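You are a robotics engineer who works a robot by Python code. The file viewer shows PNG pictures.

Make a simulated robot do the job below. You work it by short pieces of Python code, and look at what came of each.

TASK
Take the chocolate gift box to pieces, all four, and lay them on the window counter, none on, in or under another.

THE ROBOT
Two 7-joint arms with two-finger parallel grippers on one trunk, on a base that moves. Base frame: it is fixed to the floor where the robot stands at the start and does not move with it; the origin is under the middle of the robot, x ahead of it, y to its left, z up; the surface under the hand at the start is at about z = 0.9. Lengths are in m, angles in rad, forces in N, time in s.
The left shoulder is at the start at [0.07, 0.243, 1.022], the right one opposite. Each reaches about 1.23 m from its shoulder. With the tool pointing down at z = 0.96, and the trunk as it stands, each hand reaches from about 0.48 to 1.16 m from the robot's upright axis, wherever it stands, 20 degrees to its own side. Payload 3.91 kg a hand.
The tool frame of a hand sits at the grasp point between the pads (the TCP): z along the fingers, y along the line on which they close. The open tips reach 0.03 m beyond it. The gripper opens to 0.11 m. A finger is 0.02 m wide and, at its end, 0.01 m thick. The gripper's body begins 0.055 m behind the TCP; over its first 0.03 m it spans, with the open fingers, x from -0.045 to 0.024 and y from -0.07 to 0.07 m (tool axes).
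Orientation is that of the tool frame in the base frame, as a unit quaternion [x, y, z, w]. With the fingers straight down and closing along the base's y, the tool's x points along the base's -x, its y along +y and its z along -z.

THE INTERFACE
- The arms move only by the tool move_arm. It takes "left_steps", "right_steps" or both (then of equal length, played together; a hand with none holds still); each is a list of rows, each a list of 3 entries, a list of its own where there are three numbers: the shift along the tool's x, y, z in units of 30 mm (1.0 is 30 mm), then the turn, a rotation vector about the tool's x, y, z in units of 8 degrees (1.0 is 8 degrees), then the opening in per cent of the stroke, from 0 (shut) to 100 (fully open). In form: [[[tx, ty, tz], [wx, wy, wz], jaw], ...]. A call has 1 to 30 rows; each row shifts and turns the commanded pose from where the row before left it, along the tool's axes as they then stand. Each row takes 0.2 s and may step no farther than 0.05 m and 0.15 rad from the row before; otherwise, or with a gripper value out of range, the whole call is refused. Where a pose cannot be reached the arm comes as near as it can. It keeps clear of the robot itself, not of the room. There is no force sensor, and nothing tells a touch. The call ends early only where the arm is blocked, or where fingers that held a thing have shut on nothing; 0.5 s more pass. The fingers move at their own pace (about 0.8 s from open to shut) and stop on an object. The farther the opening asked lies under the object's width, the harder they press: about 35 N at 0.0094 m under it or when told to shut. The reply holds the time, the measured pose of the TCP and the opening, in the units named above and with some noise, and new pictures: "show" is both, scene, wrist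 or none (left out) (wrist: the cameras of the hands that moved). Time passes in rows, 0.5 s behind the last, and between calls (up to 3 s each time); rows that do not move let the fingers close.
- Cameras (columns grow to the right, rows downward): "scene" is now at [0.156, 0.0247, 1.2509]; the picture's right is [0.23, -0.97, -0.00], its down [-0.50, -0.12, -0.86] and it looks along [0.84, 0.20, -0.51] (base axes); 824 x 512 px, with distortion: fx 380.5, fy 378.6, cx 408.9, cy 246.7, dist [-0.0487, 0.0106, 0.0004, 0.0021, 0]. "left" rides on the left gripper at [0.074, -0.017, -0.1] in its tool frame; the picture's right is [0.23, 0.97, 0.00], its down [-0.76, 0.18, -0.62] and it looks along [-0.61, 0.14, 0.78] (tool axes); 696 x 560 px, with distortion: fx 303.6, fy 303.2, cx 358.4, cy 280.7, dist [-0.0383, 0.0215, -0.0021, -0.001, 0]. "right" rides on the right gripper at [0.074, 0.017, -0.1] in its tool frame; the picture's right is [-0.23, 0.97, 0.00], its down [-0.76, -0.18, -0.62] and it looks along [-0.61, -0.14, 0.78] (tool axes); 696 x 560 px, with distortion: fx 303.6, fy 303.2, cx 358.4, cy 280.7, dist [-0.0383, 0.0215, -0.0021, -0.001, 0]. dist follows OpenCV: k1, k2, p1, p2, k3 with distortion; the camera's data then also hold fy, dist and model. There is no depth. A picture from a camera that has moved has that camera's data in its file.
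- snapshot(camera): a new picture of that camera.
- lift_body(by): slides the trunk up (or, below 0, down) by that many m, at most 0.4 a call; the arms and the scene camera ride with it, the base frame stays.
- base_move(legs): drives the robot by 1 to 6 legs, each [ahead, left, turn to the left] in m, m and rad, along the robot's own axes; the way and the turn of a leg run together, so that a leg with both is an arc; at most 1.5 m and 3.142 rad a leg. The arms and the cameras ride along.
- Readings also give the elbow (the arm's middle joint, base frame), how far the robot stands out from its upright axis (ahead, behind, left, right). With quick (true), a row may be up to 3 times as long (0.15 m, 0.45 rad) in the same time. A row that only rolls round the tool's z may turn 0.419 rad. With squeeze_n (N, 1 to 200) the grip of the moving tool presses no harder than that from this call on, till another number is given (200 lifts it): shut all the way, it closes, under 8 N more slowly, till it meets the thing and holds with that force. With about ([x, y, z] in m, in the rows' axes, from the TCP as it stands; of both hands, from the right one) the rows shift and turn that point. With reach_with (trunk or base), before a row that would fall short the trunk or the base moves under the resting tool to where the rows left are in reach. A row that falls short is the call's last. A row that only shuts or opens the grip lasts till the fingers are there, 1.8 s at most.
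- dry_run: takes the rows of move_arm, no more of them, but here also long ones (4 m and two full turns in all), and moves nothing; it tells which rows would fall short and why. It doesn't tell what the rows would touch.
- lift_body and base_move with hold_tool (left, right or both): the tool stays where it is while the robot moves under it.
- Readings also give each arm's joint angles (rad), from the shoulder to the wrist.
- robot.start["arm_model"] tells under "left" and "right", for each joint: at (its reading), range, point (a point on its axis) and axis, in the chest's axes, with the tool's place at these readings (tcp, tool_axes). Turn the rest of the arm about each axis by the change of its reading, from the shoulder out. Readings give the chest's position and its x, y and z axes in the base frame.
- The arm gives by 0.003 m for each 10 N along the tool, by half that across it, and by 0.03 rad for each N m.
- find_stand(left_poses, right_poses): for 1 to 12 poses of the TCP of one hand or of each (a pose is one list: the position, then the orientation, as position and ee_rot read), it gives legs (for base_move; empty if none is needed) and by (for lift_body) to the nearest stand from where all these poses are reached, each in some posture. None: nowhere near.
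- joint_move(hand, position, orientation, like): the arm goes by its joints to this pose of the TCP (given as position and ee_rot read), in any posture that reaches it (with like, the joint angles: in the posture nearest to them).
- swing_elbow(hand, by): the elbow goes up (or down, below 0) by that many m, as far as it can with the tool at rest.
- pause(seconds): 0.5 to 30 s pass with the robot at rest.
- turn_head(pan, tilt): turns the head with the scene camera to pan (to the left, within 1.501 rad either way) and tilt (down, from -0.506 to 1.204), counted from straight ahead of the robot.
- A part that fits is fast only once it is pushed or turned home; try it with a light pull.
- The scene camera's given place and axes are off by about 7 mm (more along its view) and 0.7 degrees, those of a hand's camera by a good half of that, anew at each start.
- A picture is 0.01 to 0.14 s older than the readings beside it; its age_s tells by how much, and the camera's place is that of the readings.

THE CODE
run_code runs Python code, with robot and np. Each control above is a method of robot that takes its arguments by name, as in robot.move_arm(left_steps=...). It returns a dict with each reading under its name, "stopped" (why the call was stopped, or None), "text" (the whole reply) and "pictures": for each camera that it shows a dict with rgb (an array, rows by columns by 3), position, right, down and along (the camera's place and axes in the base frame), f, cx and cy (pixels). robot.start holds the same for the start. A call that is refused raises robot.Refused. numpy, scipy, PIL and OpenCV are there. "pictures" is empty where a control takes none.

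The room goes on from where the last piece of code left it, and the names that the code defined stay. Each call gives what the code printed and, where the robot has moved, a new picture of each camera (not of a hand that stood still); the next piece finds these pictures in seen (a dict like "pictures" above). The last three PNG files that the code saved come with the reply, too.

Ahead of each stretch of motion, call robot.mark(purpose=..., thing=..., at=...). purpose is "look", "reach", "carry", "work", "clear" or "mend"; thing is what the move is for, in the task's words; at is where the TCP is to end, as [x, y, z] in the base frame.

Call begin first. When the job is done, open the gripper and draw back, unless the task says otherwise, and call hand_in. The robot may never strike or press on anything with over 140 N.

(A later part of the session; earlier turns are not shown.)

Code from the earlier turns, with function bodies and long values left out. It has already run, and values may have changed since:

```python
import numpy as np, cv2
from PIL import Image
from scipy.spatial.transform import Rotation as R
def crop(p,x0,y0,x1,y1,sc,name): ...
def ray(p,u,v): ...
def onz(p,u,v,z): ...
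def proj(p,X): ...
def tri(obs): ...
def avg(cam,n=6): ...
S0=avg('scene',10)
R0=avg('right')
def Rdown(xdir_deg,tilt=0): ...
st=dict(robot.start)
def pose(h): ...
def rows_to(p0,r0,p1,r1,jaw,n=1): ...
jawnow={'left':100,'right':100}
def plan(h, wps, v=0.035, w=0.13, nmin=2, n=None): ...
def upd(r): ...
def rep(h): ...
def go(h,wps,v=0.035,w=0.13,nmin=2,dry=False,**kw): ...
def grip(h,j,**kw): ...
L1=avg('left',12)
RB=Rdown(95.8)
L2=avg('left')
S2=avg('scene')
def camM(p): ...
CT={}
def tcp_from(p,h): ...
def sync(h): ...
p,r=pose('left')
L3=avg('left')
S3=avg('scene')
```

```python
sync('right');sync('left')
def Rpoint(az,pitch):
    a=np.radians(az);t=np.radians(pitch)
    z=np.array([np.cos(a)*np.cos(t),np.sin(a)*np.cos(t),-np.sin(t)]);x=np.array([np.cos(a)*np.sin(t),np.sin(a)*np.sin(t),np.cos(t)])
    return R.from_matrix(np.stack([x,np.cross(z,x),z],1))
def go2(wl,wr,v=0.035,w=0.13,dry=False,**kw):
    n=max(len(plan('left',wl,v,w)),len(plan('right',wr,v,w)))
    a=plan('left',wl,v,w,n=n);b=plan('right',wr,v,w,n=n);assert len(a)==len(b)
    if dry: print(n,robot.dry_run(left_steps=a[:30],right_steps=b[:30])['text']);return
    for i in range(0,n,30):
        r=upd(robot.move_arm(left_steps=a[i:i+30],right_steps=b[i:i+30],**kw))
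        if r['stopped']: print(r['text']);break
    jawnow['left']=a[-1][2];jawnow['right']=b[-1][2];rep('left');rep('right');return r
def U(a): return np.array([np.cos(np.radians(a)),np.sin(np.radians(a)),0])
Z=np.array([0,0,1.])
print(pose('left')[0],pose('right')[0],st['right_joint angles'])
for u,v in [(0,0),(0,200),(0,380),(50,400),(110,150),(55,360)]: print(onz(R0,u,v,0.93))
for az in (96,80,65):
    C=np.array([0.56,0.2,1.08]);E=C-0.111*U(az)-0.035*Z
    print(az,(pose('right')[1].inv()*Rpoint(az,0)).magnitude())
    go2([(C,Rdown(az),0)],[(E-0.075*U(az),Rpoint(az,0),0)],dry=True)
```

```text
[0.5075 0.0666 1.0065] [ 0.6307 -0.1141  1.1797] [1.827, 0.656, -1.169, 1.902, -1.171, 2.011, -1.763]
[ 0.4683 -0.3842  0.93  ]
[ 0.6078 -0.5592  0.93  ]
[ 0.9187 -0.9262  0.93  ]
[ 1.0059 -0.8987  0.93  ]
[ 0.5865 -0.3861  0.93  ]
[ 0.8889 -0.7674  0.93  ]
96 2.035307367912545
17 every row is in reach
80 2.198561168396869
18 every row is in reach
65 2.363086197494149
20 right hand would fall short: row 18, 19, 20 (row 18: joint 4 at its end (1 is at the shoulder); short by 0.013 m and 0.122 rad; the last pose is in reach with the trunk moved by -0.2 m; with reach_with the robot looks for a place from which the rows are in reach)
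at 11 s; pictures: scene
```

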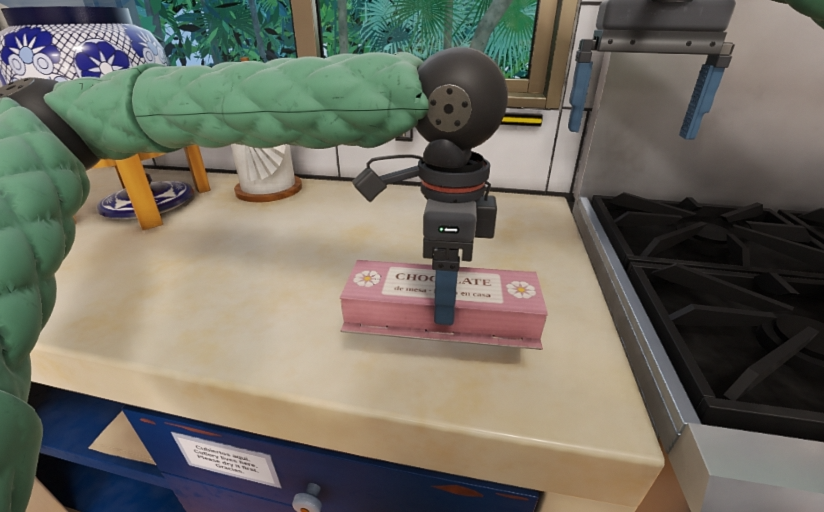

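```python
az=96
C=np.array([0.57,0.2,1.075]);E=C-0.111*U(az)-0.035*Z
robot.mark(purpose='reach',thing='drawer of the chocolate gift box',at=(E-0.065*U(az)).tolist())
go2([(C,Rdown(az),0)],[(E-0.065*U(az),Rpoint(az,0),0)])
R4=avg('right');S4=avg('scene');L4=avg('left')
crop(R4,230,130,500,350,4,'a.png');crop(S4,230,100,620,330,3,'b.png')
```

```text
t: 13.9
left_position: [0.5541, 0.1677, 1.0575]
left_ee_rot: [0.672, 0.741, -0.001, 0.0]
left_grip_width: 0.0803
left_joint angles: [1.911, 0.894, -1.442, 2.215, 1.979, -1.747, -0.099]
left_elbow: [0.416, 0.641, 1.1504]
right_position: [0.597, -0.0095, 1.076]
right_ee_rot: [0.386, 0.723, 0.383, -0.426]
right_grip_width: 0.0169
right_joint angles: [1.527, 0.838, -1.262, 2.07, -0.618, 0.901, -1.129]
right_elbow: [0.4577, -0.6224, 1.0118]
left joints allow a turn about the tool's z of: [2.967, -3.491]
right joints allow a turn about the tool's z of: [5.236, -2.269]
trunk travel left (down, up): [-0.467, 0.473]
robot x, y, heading: [0.0004, -0.0014, -0.001]
stands out: [0.729, 0.27, 0.724, 0.709]
chest position: [0.0088, 0.001, 1.0218]
chest axes: [[1.0, -0.0001, -0.0085], [0.0001, 1.0, -0.0003], [0.0085, 0.0003, 1.0]]
head pan, tilt: [0.234, 0.529]
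stopped in row 14 (right hand): the arm was blocked; the commanded pose is now the measured one
left t 13.9 stopped stopped in row 14 (right hand): the arm was blocked; the commanded pose is now the measured one [0.5541 0.1677 1.0575] x [-0.0974  0.9952 -0.0013] z [-0.0013 -0.0015 -1.    ] w 0.0803 q [1.911, 0.894, -1.442, 2.215, 1.979, -1.747, -0.099] elb [0.416, 0.641, 1.1504]
right t 13.9 stopped stopped in row 14 (right hand): the arm was blocked; the commanded pose is now the measured one [ 0.597  -0.0095  1.076 ] x [-0.339   0.2319  0.9118] z [-0.3204  0.8828 -0.3436] w 0.0169 q [1.527, 0.838, -1.262, 2.07, -0.618, 0.901, -1.129] elb [0.4577, -0.6224, 1.0118]
at 14 s; pictures: scene, right, left, a.png, b.png
```

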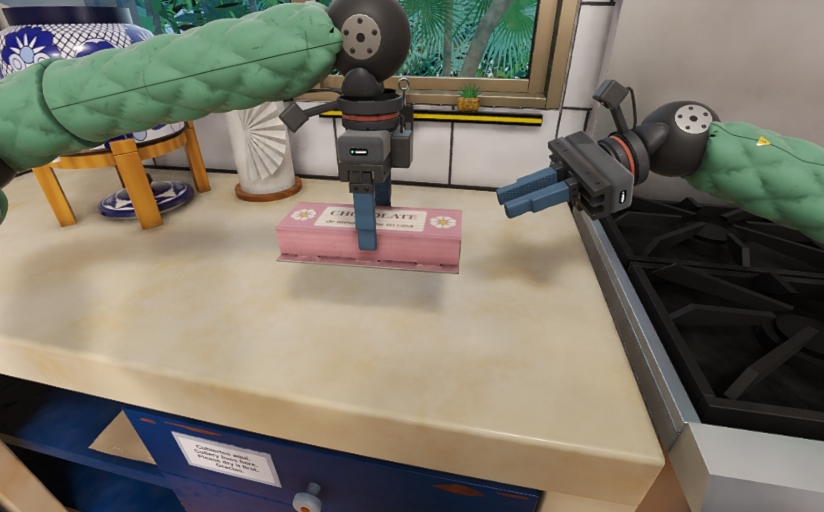

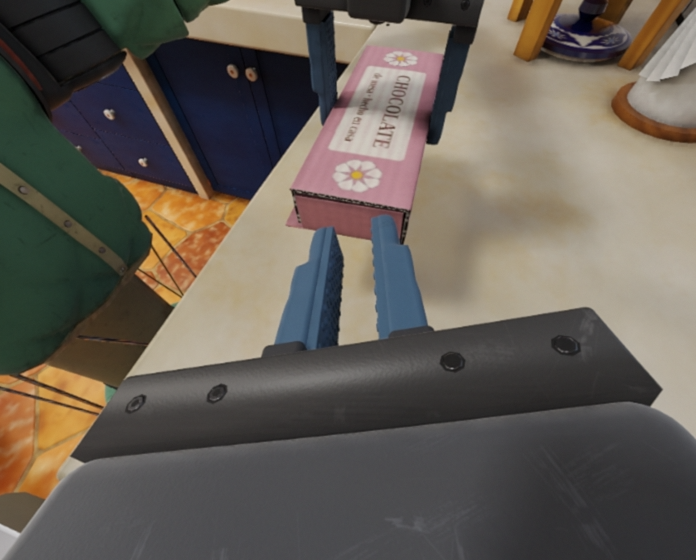

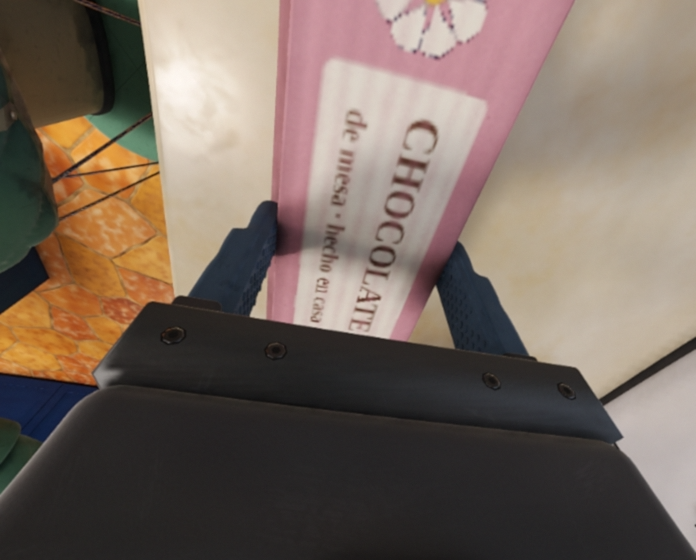

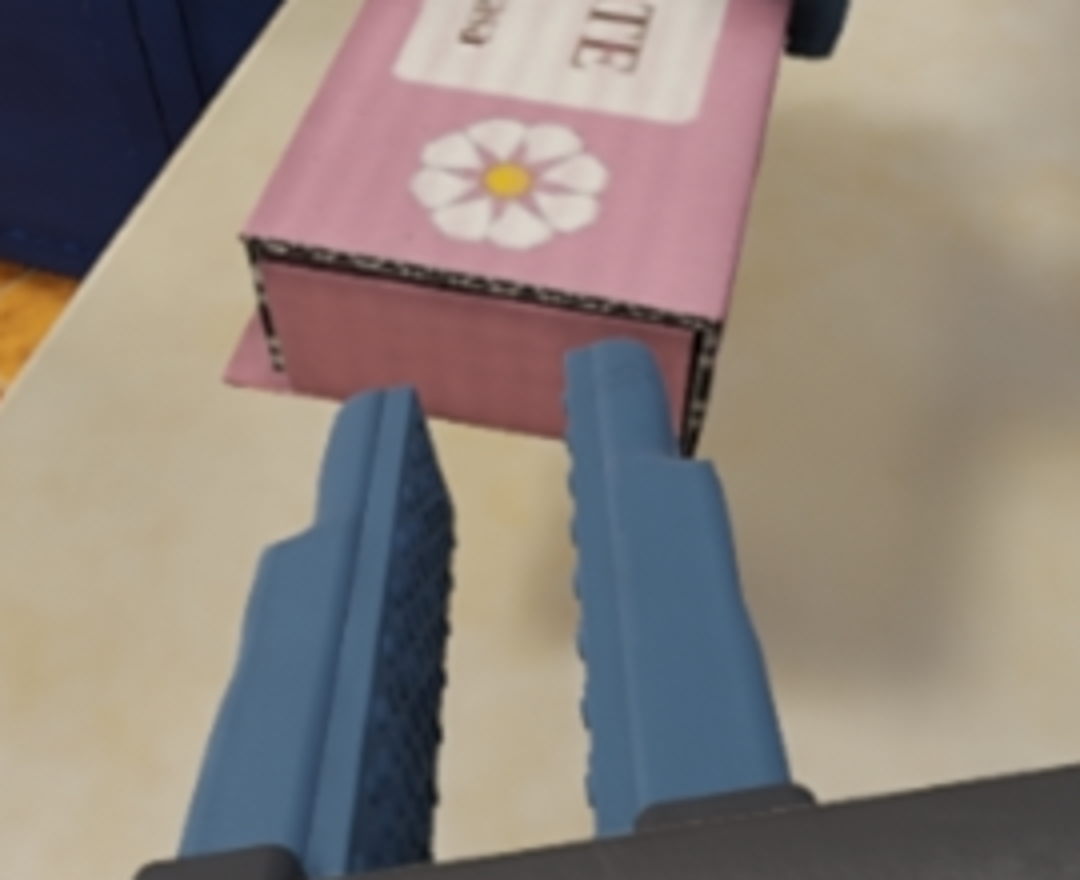

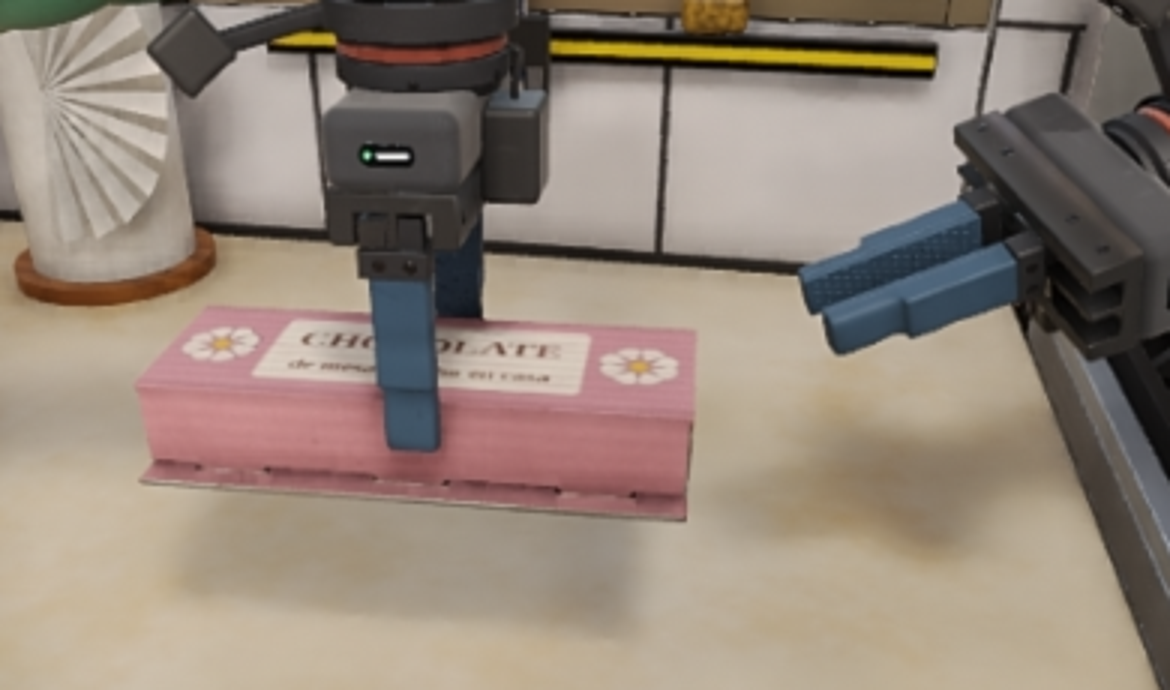

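```python
R4=avg('right',14)
crop(R4,280,175,350,245,14,'a.png');crop(R4,350,185,420,255,14,'b.png')
robot.mark(purpose='look',thing='right elbow and the stove',at=list(st['right_position']))
r=upd(robot.turn_head(pan=-0.95,tilt=0.45))
```

```text
at 16 s; pictures: scene, a.png, b.png
```

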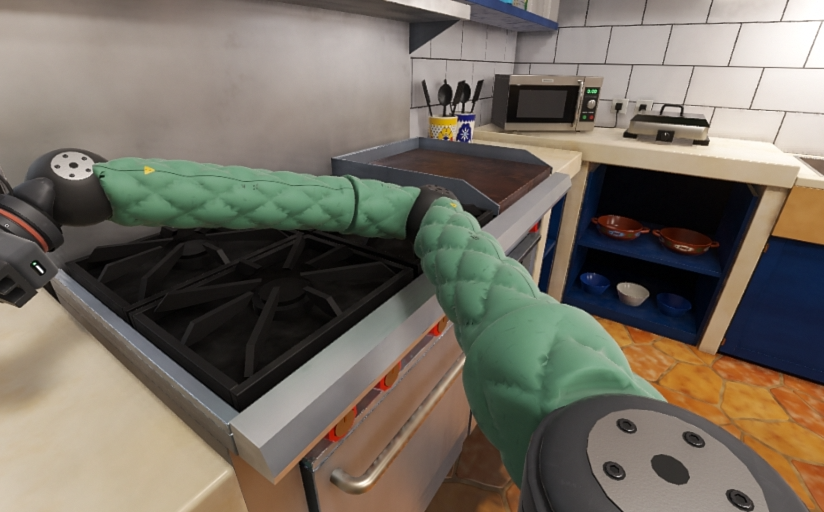

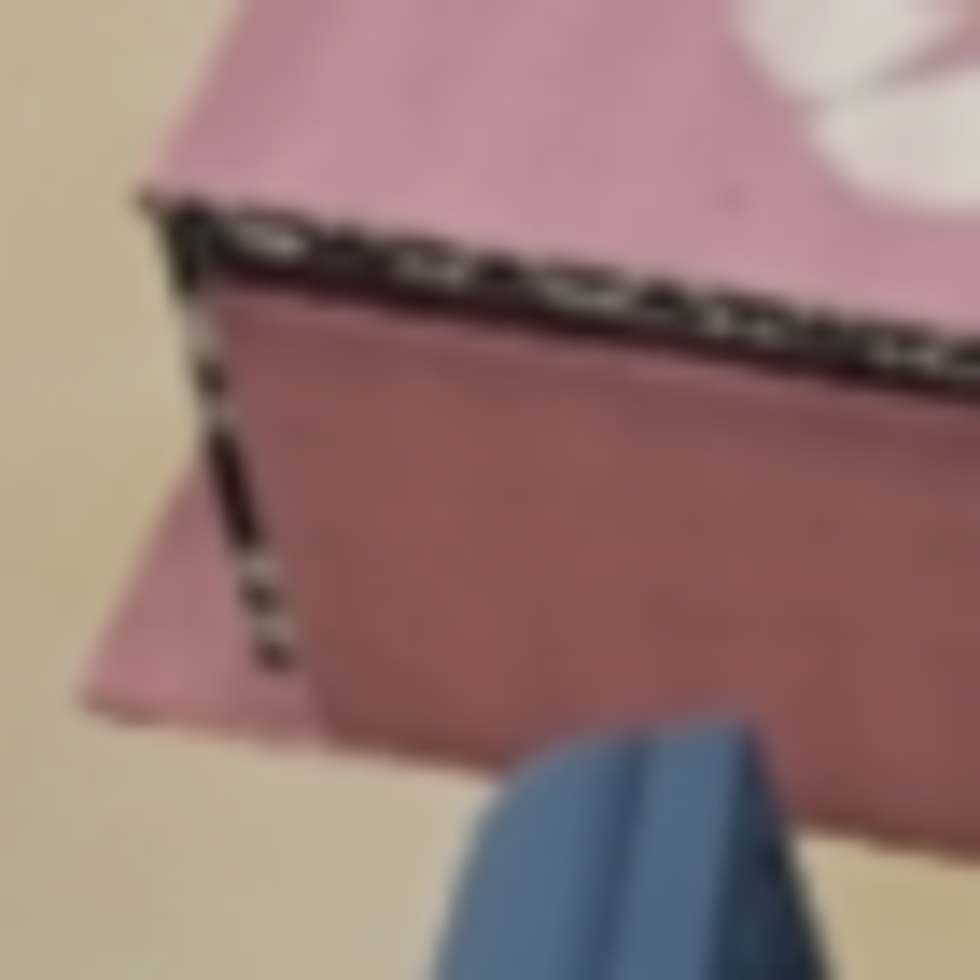

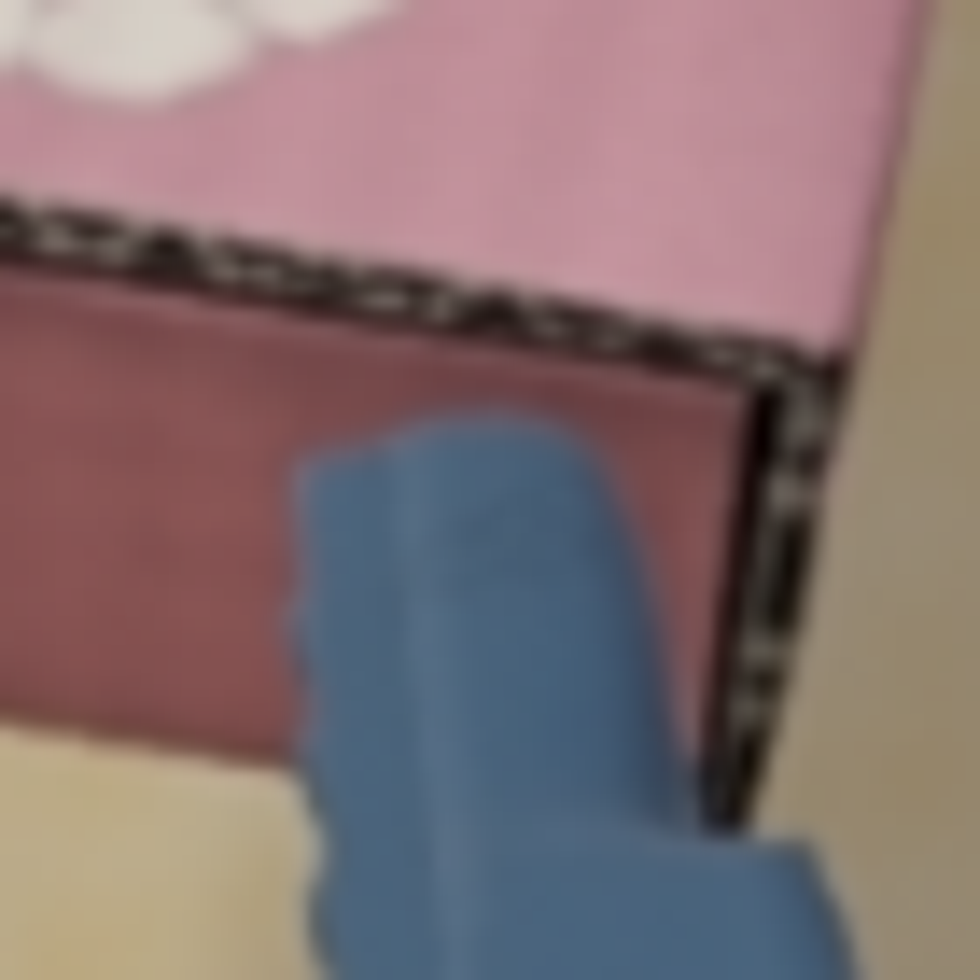

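```python
SR=avg('scene',3)
sync('left');sync('right')
pl,rl=pose('left')
def rect(p,O,ex,ey,w,h,res=0.0001):
    a,b=np.meshgrid(np.arange(0,w,res),np.arange(0,h,res))
    X=O+a.reshape(-1,1)*ex+b.reshape(-1,1)*ey
    X=X-np.array(p['position']);c=X@camM(p);x=c[:,0]/c[:,2];y=c[:,1]/c[:,2];k1,k2,p1,p2,k3=p['dist'];r2=x*x+y*y;f=1+k1*r2+k2*r2*r2
    u=p['f']*(x*f+2*p1*x*y+p2*(r2+2*x*x))+p['cx'];v=p['fy']*(y*f+p1*(r2+2*y*y)+2*p2*x*y)+p['cy']
    return np.clip(cv2.remap(p['rgb'].astype(np.float32),u.reshape(a.shape).astype(np.float32),v.reshape(a.shape).astype(np.float32),cv2.INTER_LANCZOS4),0,255).astype(np.uint8)
obs={'topFR':[(R4,280+135/14-.5,175+192/14-.5),(S4,230+694/3-.5,100+419/3-.5)],'topBR':[(R4,350+850/14-.5,185+355/14-.5),(S4,230+696/3-.5,100+330/3-.5)],'flFR':[(R4,280+78/14-.5,175+700/14-.5),(S4,230+686/3-.5,100+519/3-.5)],'flower':[(R4,230+508/4-.5,130+180/4-.5),(S4,230+640/3-.5,100+367/3-.5)]}
for k,o in obs.items():
    X,e=tri(o);print(k,X,e,rl.inv().apply(X-pl))
ex=rl.apply([0,1,0]);u=rl.apply([1,0,0])
Image.fromarray(rect(R4,pl-0.109*u-0.06*ex-0.005*Z,ex,-Z,0.12,0.06)).save('a.png')
Image.fromarray(rect(S4,pl+0.125*u-0.038*ex-0.005*Z,-u,-Z,0.25,0.07,0.00018)).save('b.png')
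ims=[np.array(Image.fromarray(p['rgb'].astype(np.uint8)).crop((255,0,335,200)).resize((400,1000),Image.BICUBIC)) for p in (L2,L3,L4)]
Image.fromarray(np.hstack(ims)).save('c.png')
```

```text
topFR [0.5258 0.0544 1.0441] [array([-1.6,  3. ]), array([-1.4, -1.4])] [-0.1098 -0.0401  0.0136]
topBR [0.6042 0.0628 1.0443] [array([-2.2,  3.7]), array([-1.2, -1.6])] [-0.1091  0.0388  0.0132]
flFR [0.515  0.0537 1.0062] [array([-1.5,  2.3]), array([-1.4, -1.2])] [-0.1094 -0.0508  0.0515]
flower [0.5625 0.0805 1.0451] [array([-1.9,  3.6]), array([-1.3, -1.7])] [-0.0874 -0.001   0.0124]
at 16 s; pictures: a.png, b.png, c.png
```

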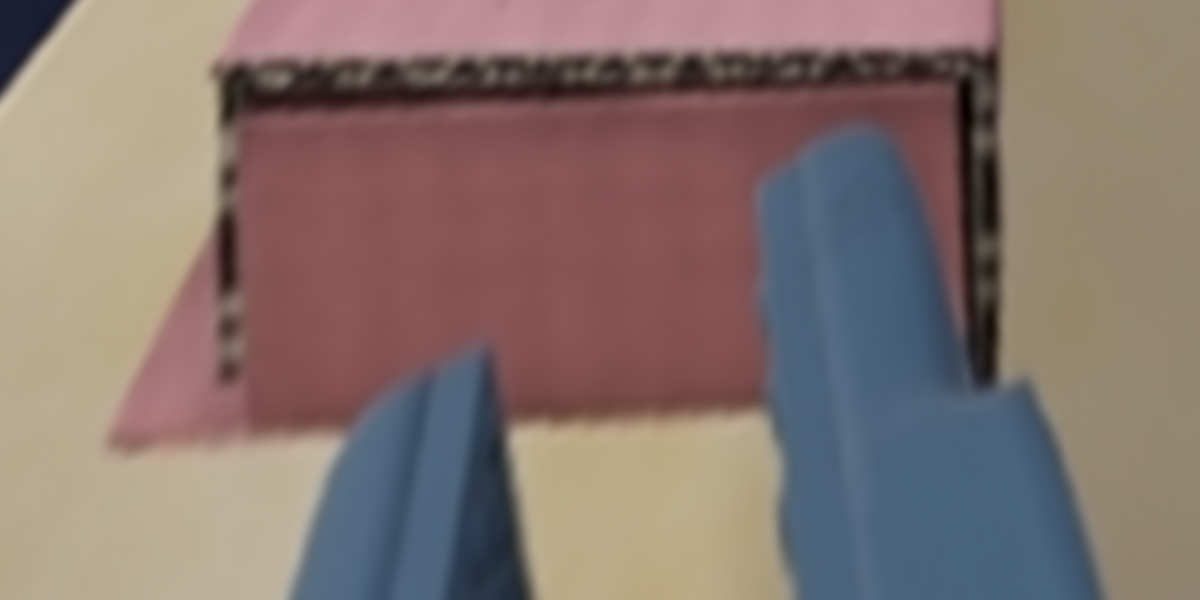

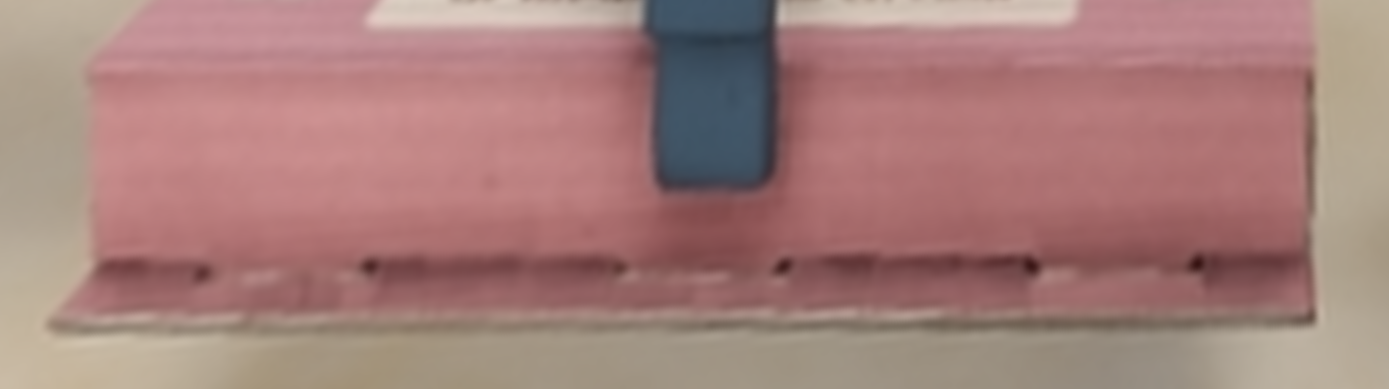

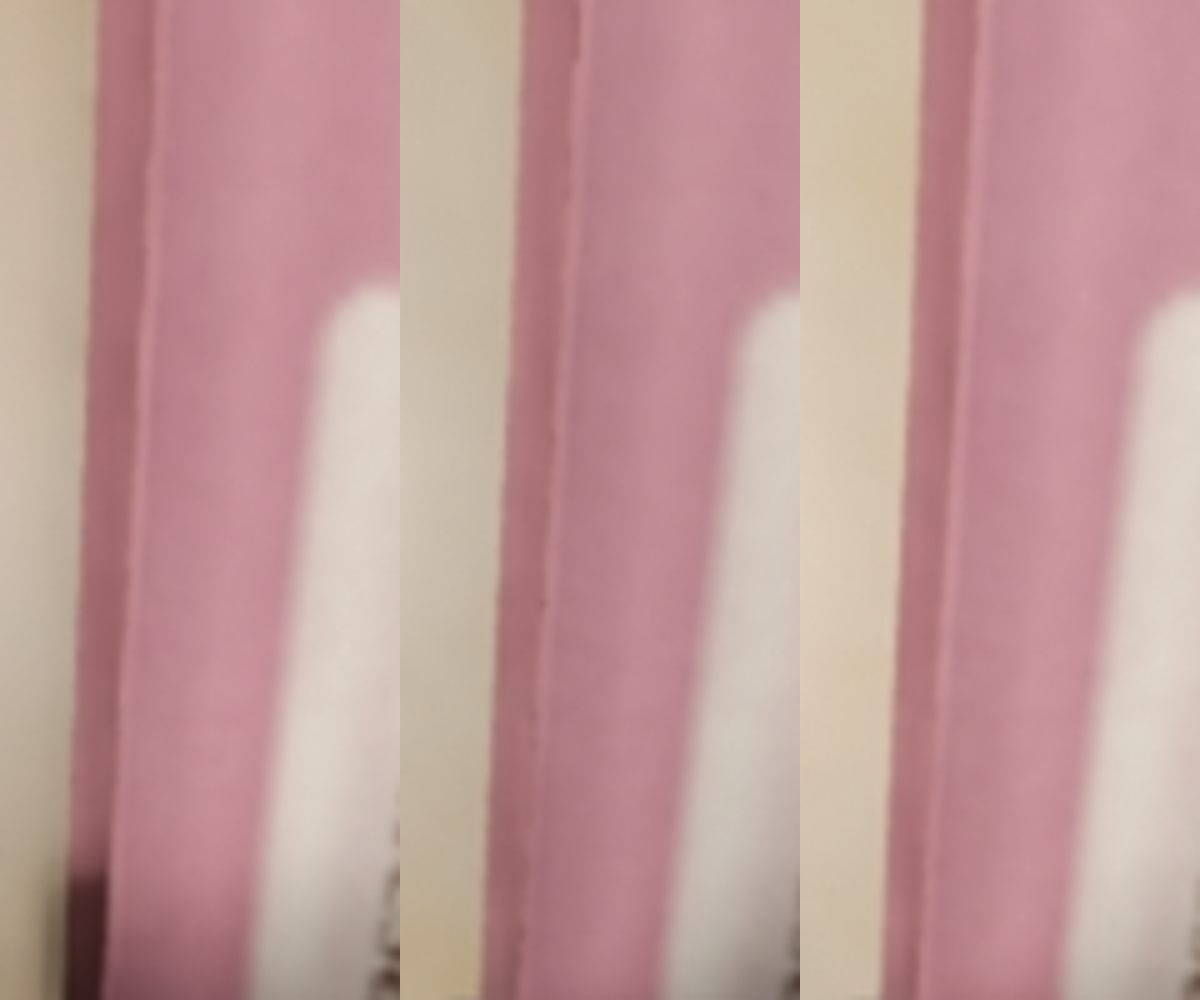

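```python
out=[]
for S,L in ((S0,L2),(S2,L2),(S3,L3),(S4,L4)):
    p,r=tcp_from(L,'left');ex=r.apply([0,1,0]);u=r.apply([1,0,0])
    im=rect(S,p+0.125*u-0.036*ex-0.005*Z,-u,-Z,0.25,0.065,0.0002)
    out.append(im)
Image.fromarray(np.vstack(out)).save('a.png')
def enh(p,box,sc,name):
    a=p['rgb'][box[1]:box[3],box[0]:box[2]].astype(np.float32)
    a=cv2.resize(a,None,fx=sc,fy=sc,interpolation=cv2.INTER_LANCZOS4)
    a=a+1.2*(a-cv2.GaussianBlur(a,(0,0),sc*1.5))
    lo,hi=np.percentile(a,0.5),np.percentile(a,99.8);Image.fromarray(np.clip((a-lo)/(hi-lo)*255,0,255).astype(np.uint8)).save(name)
enh(R4,(275,175,420,255),9,'b.png');enh(L1,(170,115,320,200),9,'c.png')
```

```text
at 16 s; pictures: a.png, b.png, c.png
```

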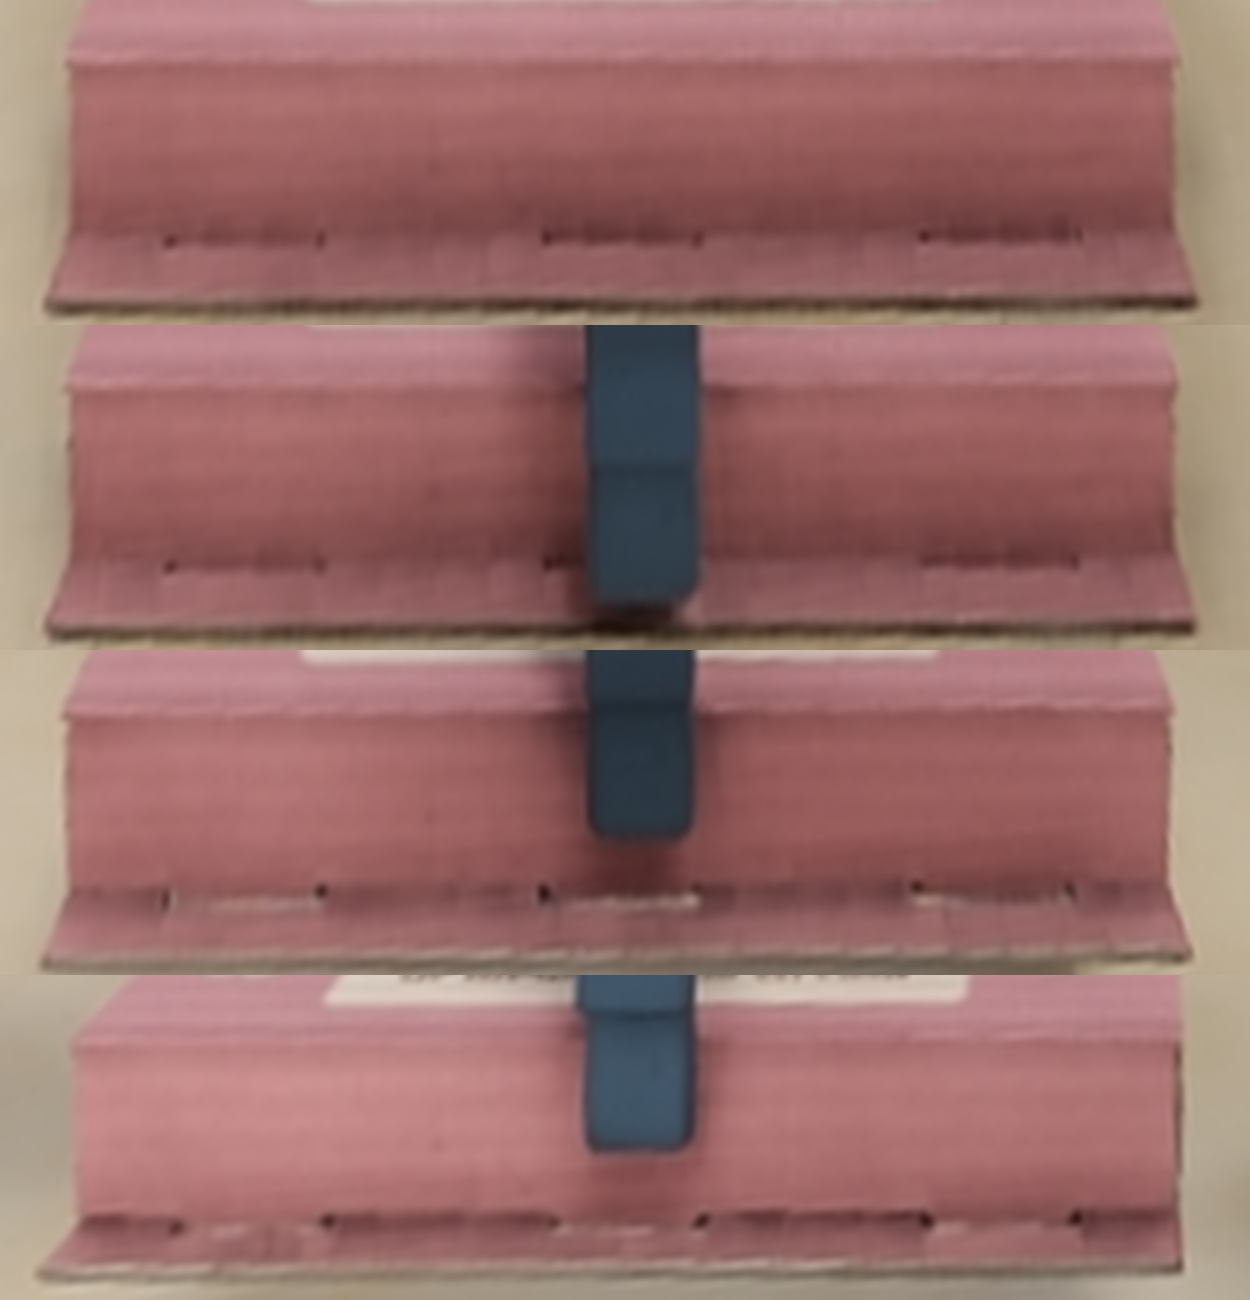

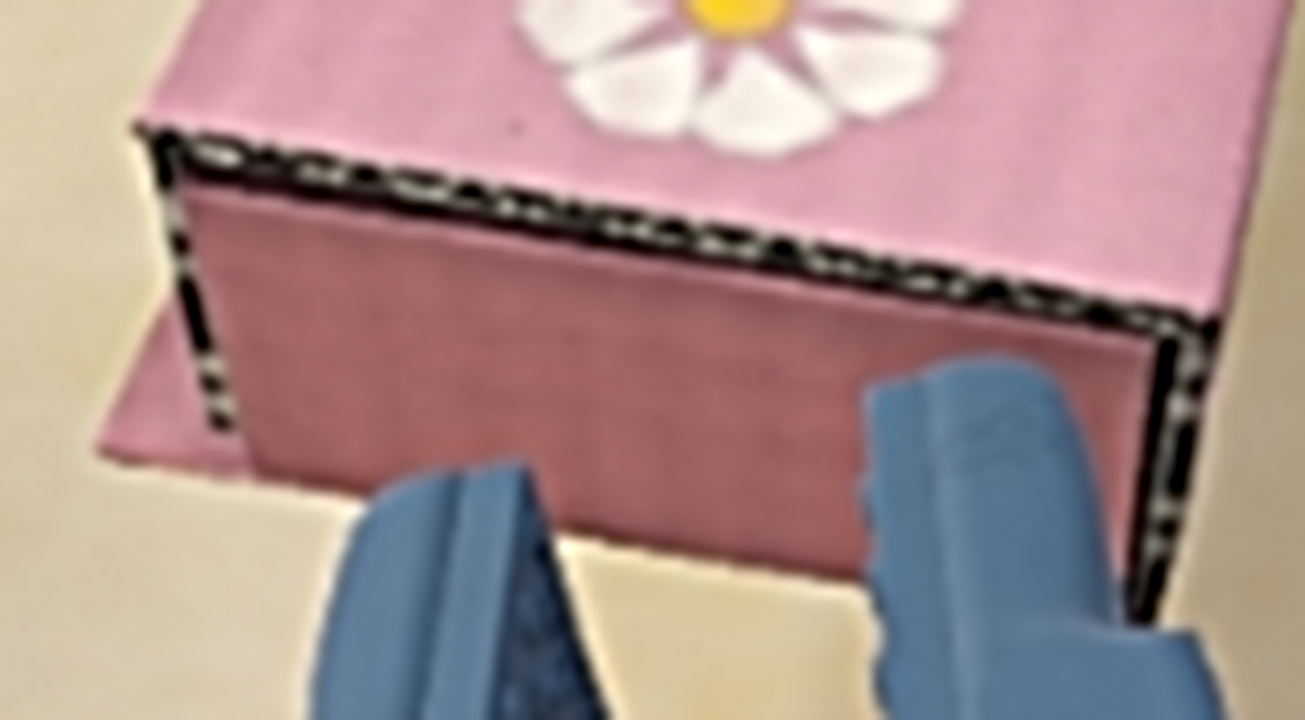

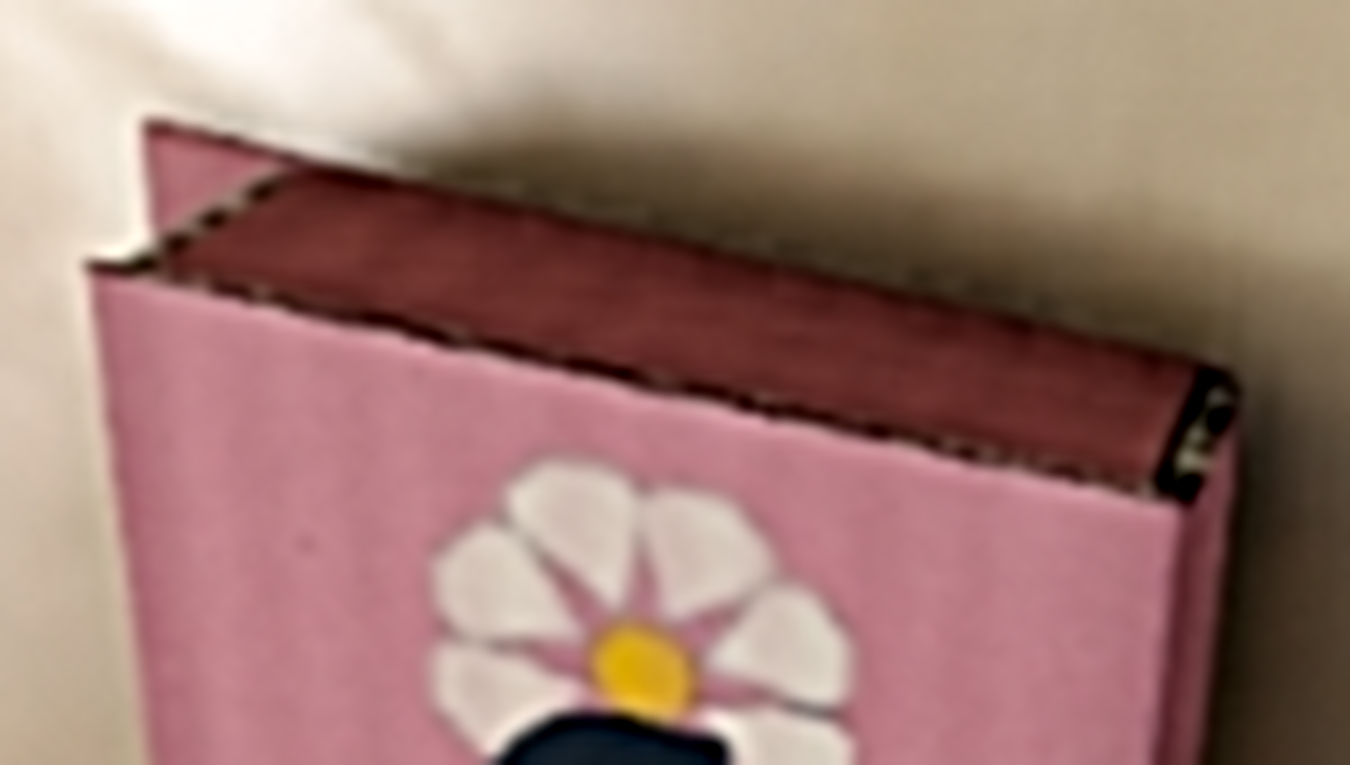

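```python
robot.mark(purpose='mend',thing='right elbow, clear of the stove',at=list(map(float,st['right_position'])))
r=upd(robot.swing_elbow(hand='right',by=0.18));rep('right')
grip('right',0)
robot.mark(purpose='look',thing='chocolate gift box',at=list(map(float,st['right_position'])))
r=upd(robot.turn_head(pan=0.25,tilt=0.55))
R5=avg('right',12);S5=avg('scene',10);L5=avg('left',3)
crop(R5,275,170,425,270,9,'a.png');crop(S5,270,180,490,290,6,'b.png')
```

```text
right t 17.8 stopped None [ 0.5976 -0.0085  1.0759] x [-0.3379  0.2331  0.9118] z [-0.3193  0.883  -0.3441] w 0.0169 q [2.046, 0.836, -1.888, 2.07, -0.103, 0.766, -1.6] elb [0.4212, -0.6209, 1.1899]
right t 19.4 stopped None [ 0.5972 -0.0105  1.0781] x [-0.339   0.2319  0.9118] z [-0.3204  0.8828 -0.3436] w 0.0 q [2.046, 0.838, -1.885, 2.07, -0.105, 0.768, -1.597] elb [0.4216, -0.6209, 1.1904]
at 21 s; pictures: scene, right, a.png, b.png
```

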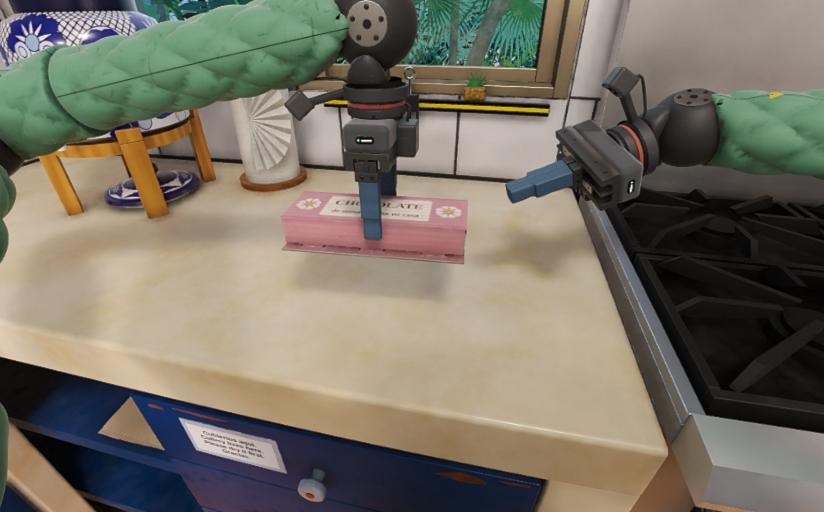

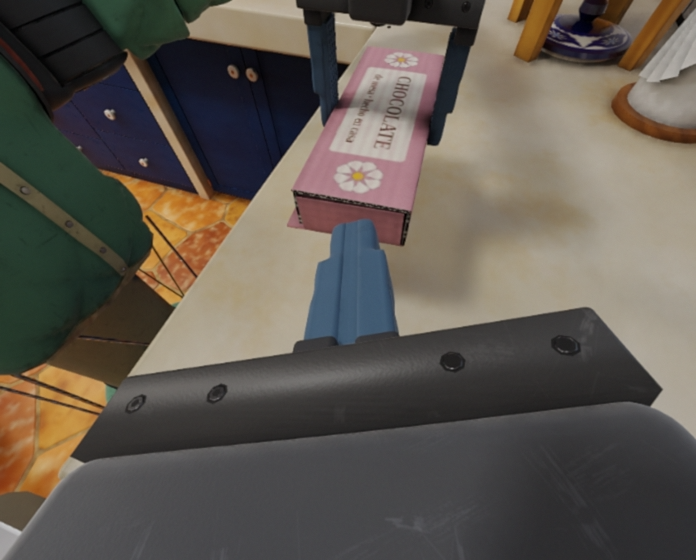

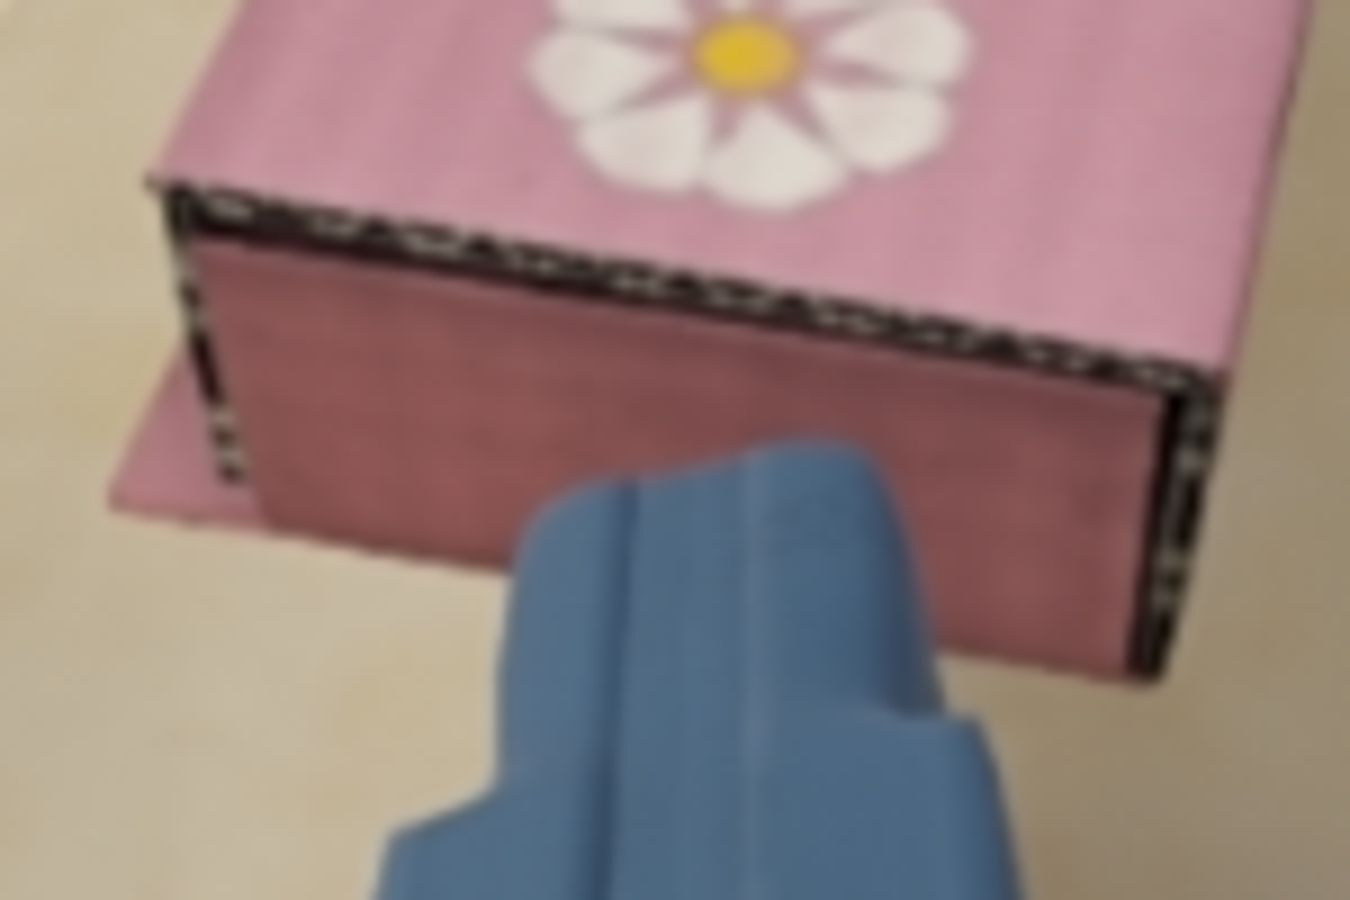

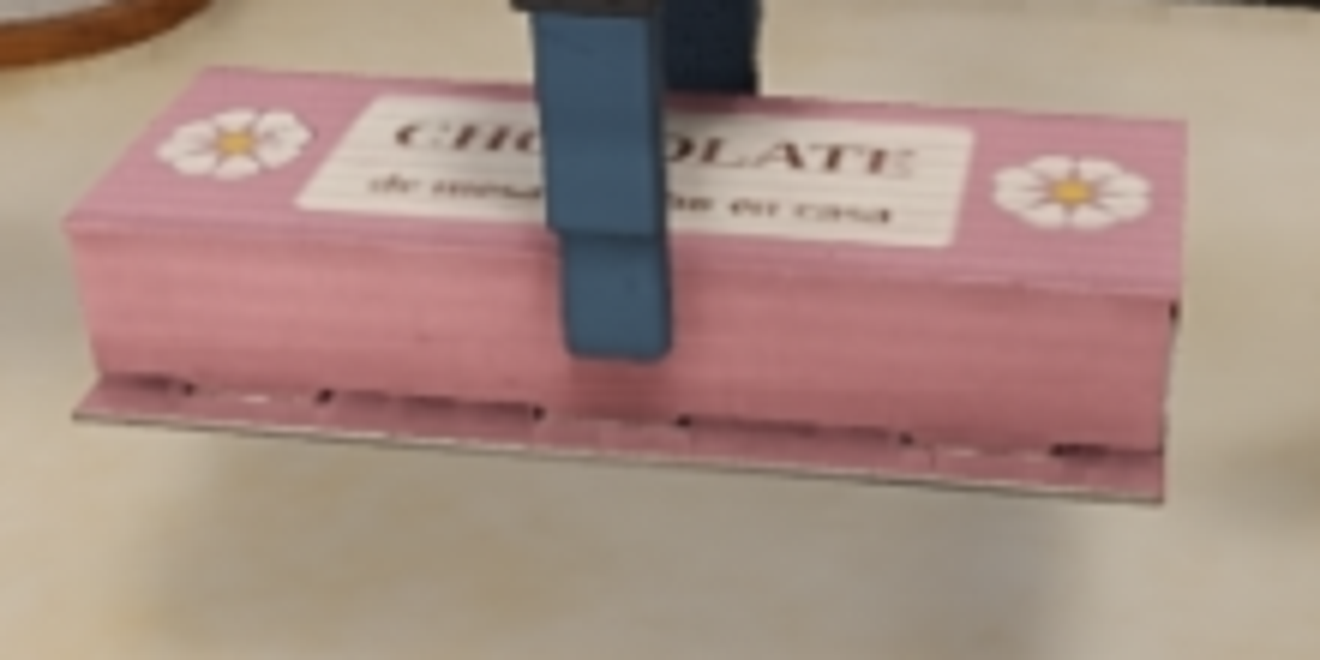

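```python
sync('left');pl,rl=pose('left')
robot.mark(purpose='look',thing='back of the chocolate gift box',at=pl.tolist())
go('left',[(pl,Rdown(30),0)],w=0.12)
R6=avg('right',12);S6=avg('scene',10);L6=avg('left',3)
crop(R6,220,60,560,230,4,'a.png');crop(S6,290,160,460,330,7,'b.png')
```

```text
left t 23.8 stopped None [0.5545 0.1678 1.0576] x [ 0.8659  0.5003 -0.0019] z [-0.0019 -0.0005 -1.    ] w 0.0803 q [1.799, 0.88, -1.311, 2.215, 1.951, -1.82, -1.215] elb [0.4327, 0.6351, 1.118]
at 24 s; pictures: scene, left, a.png, b.png
```

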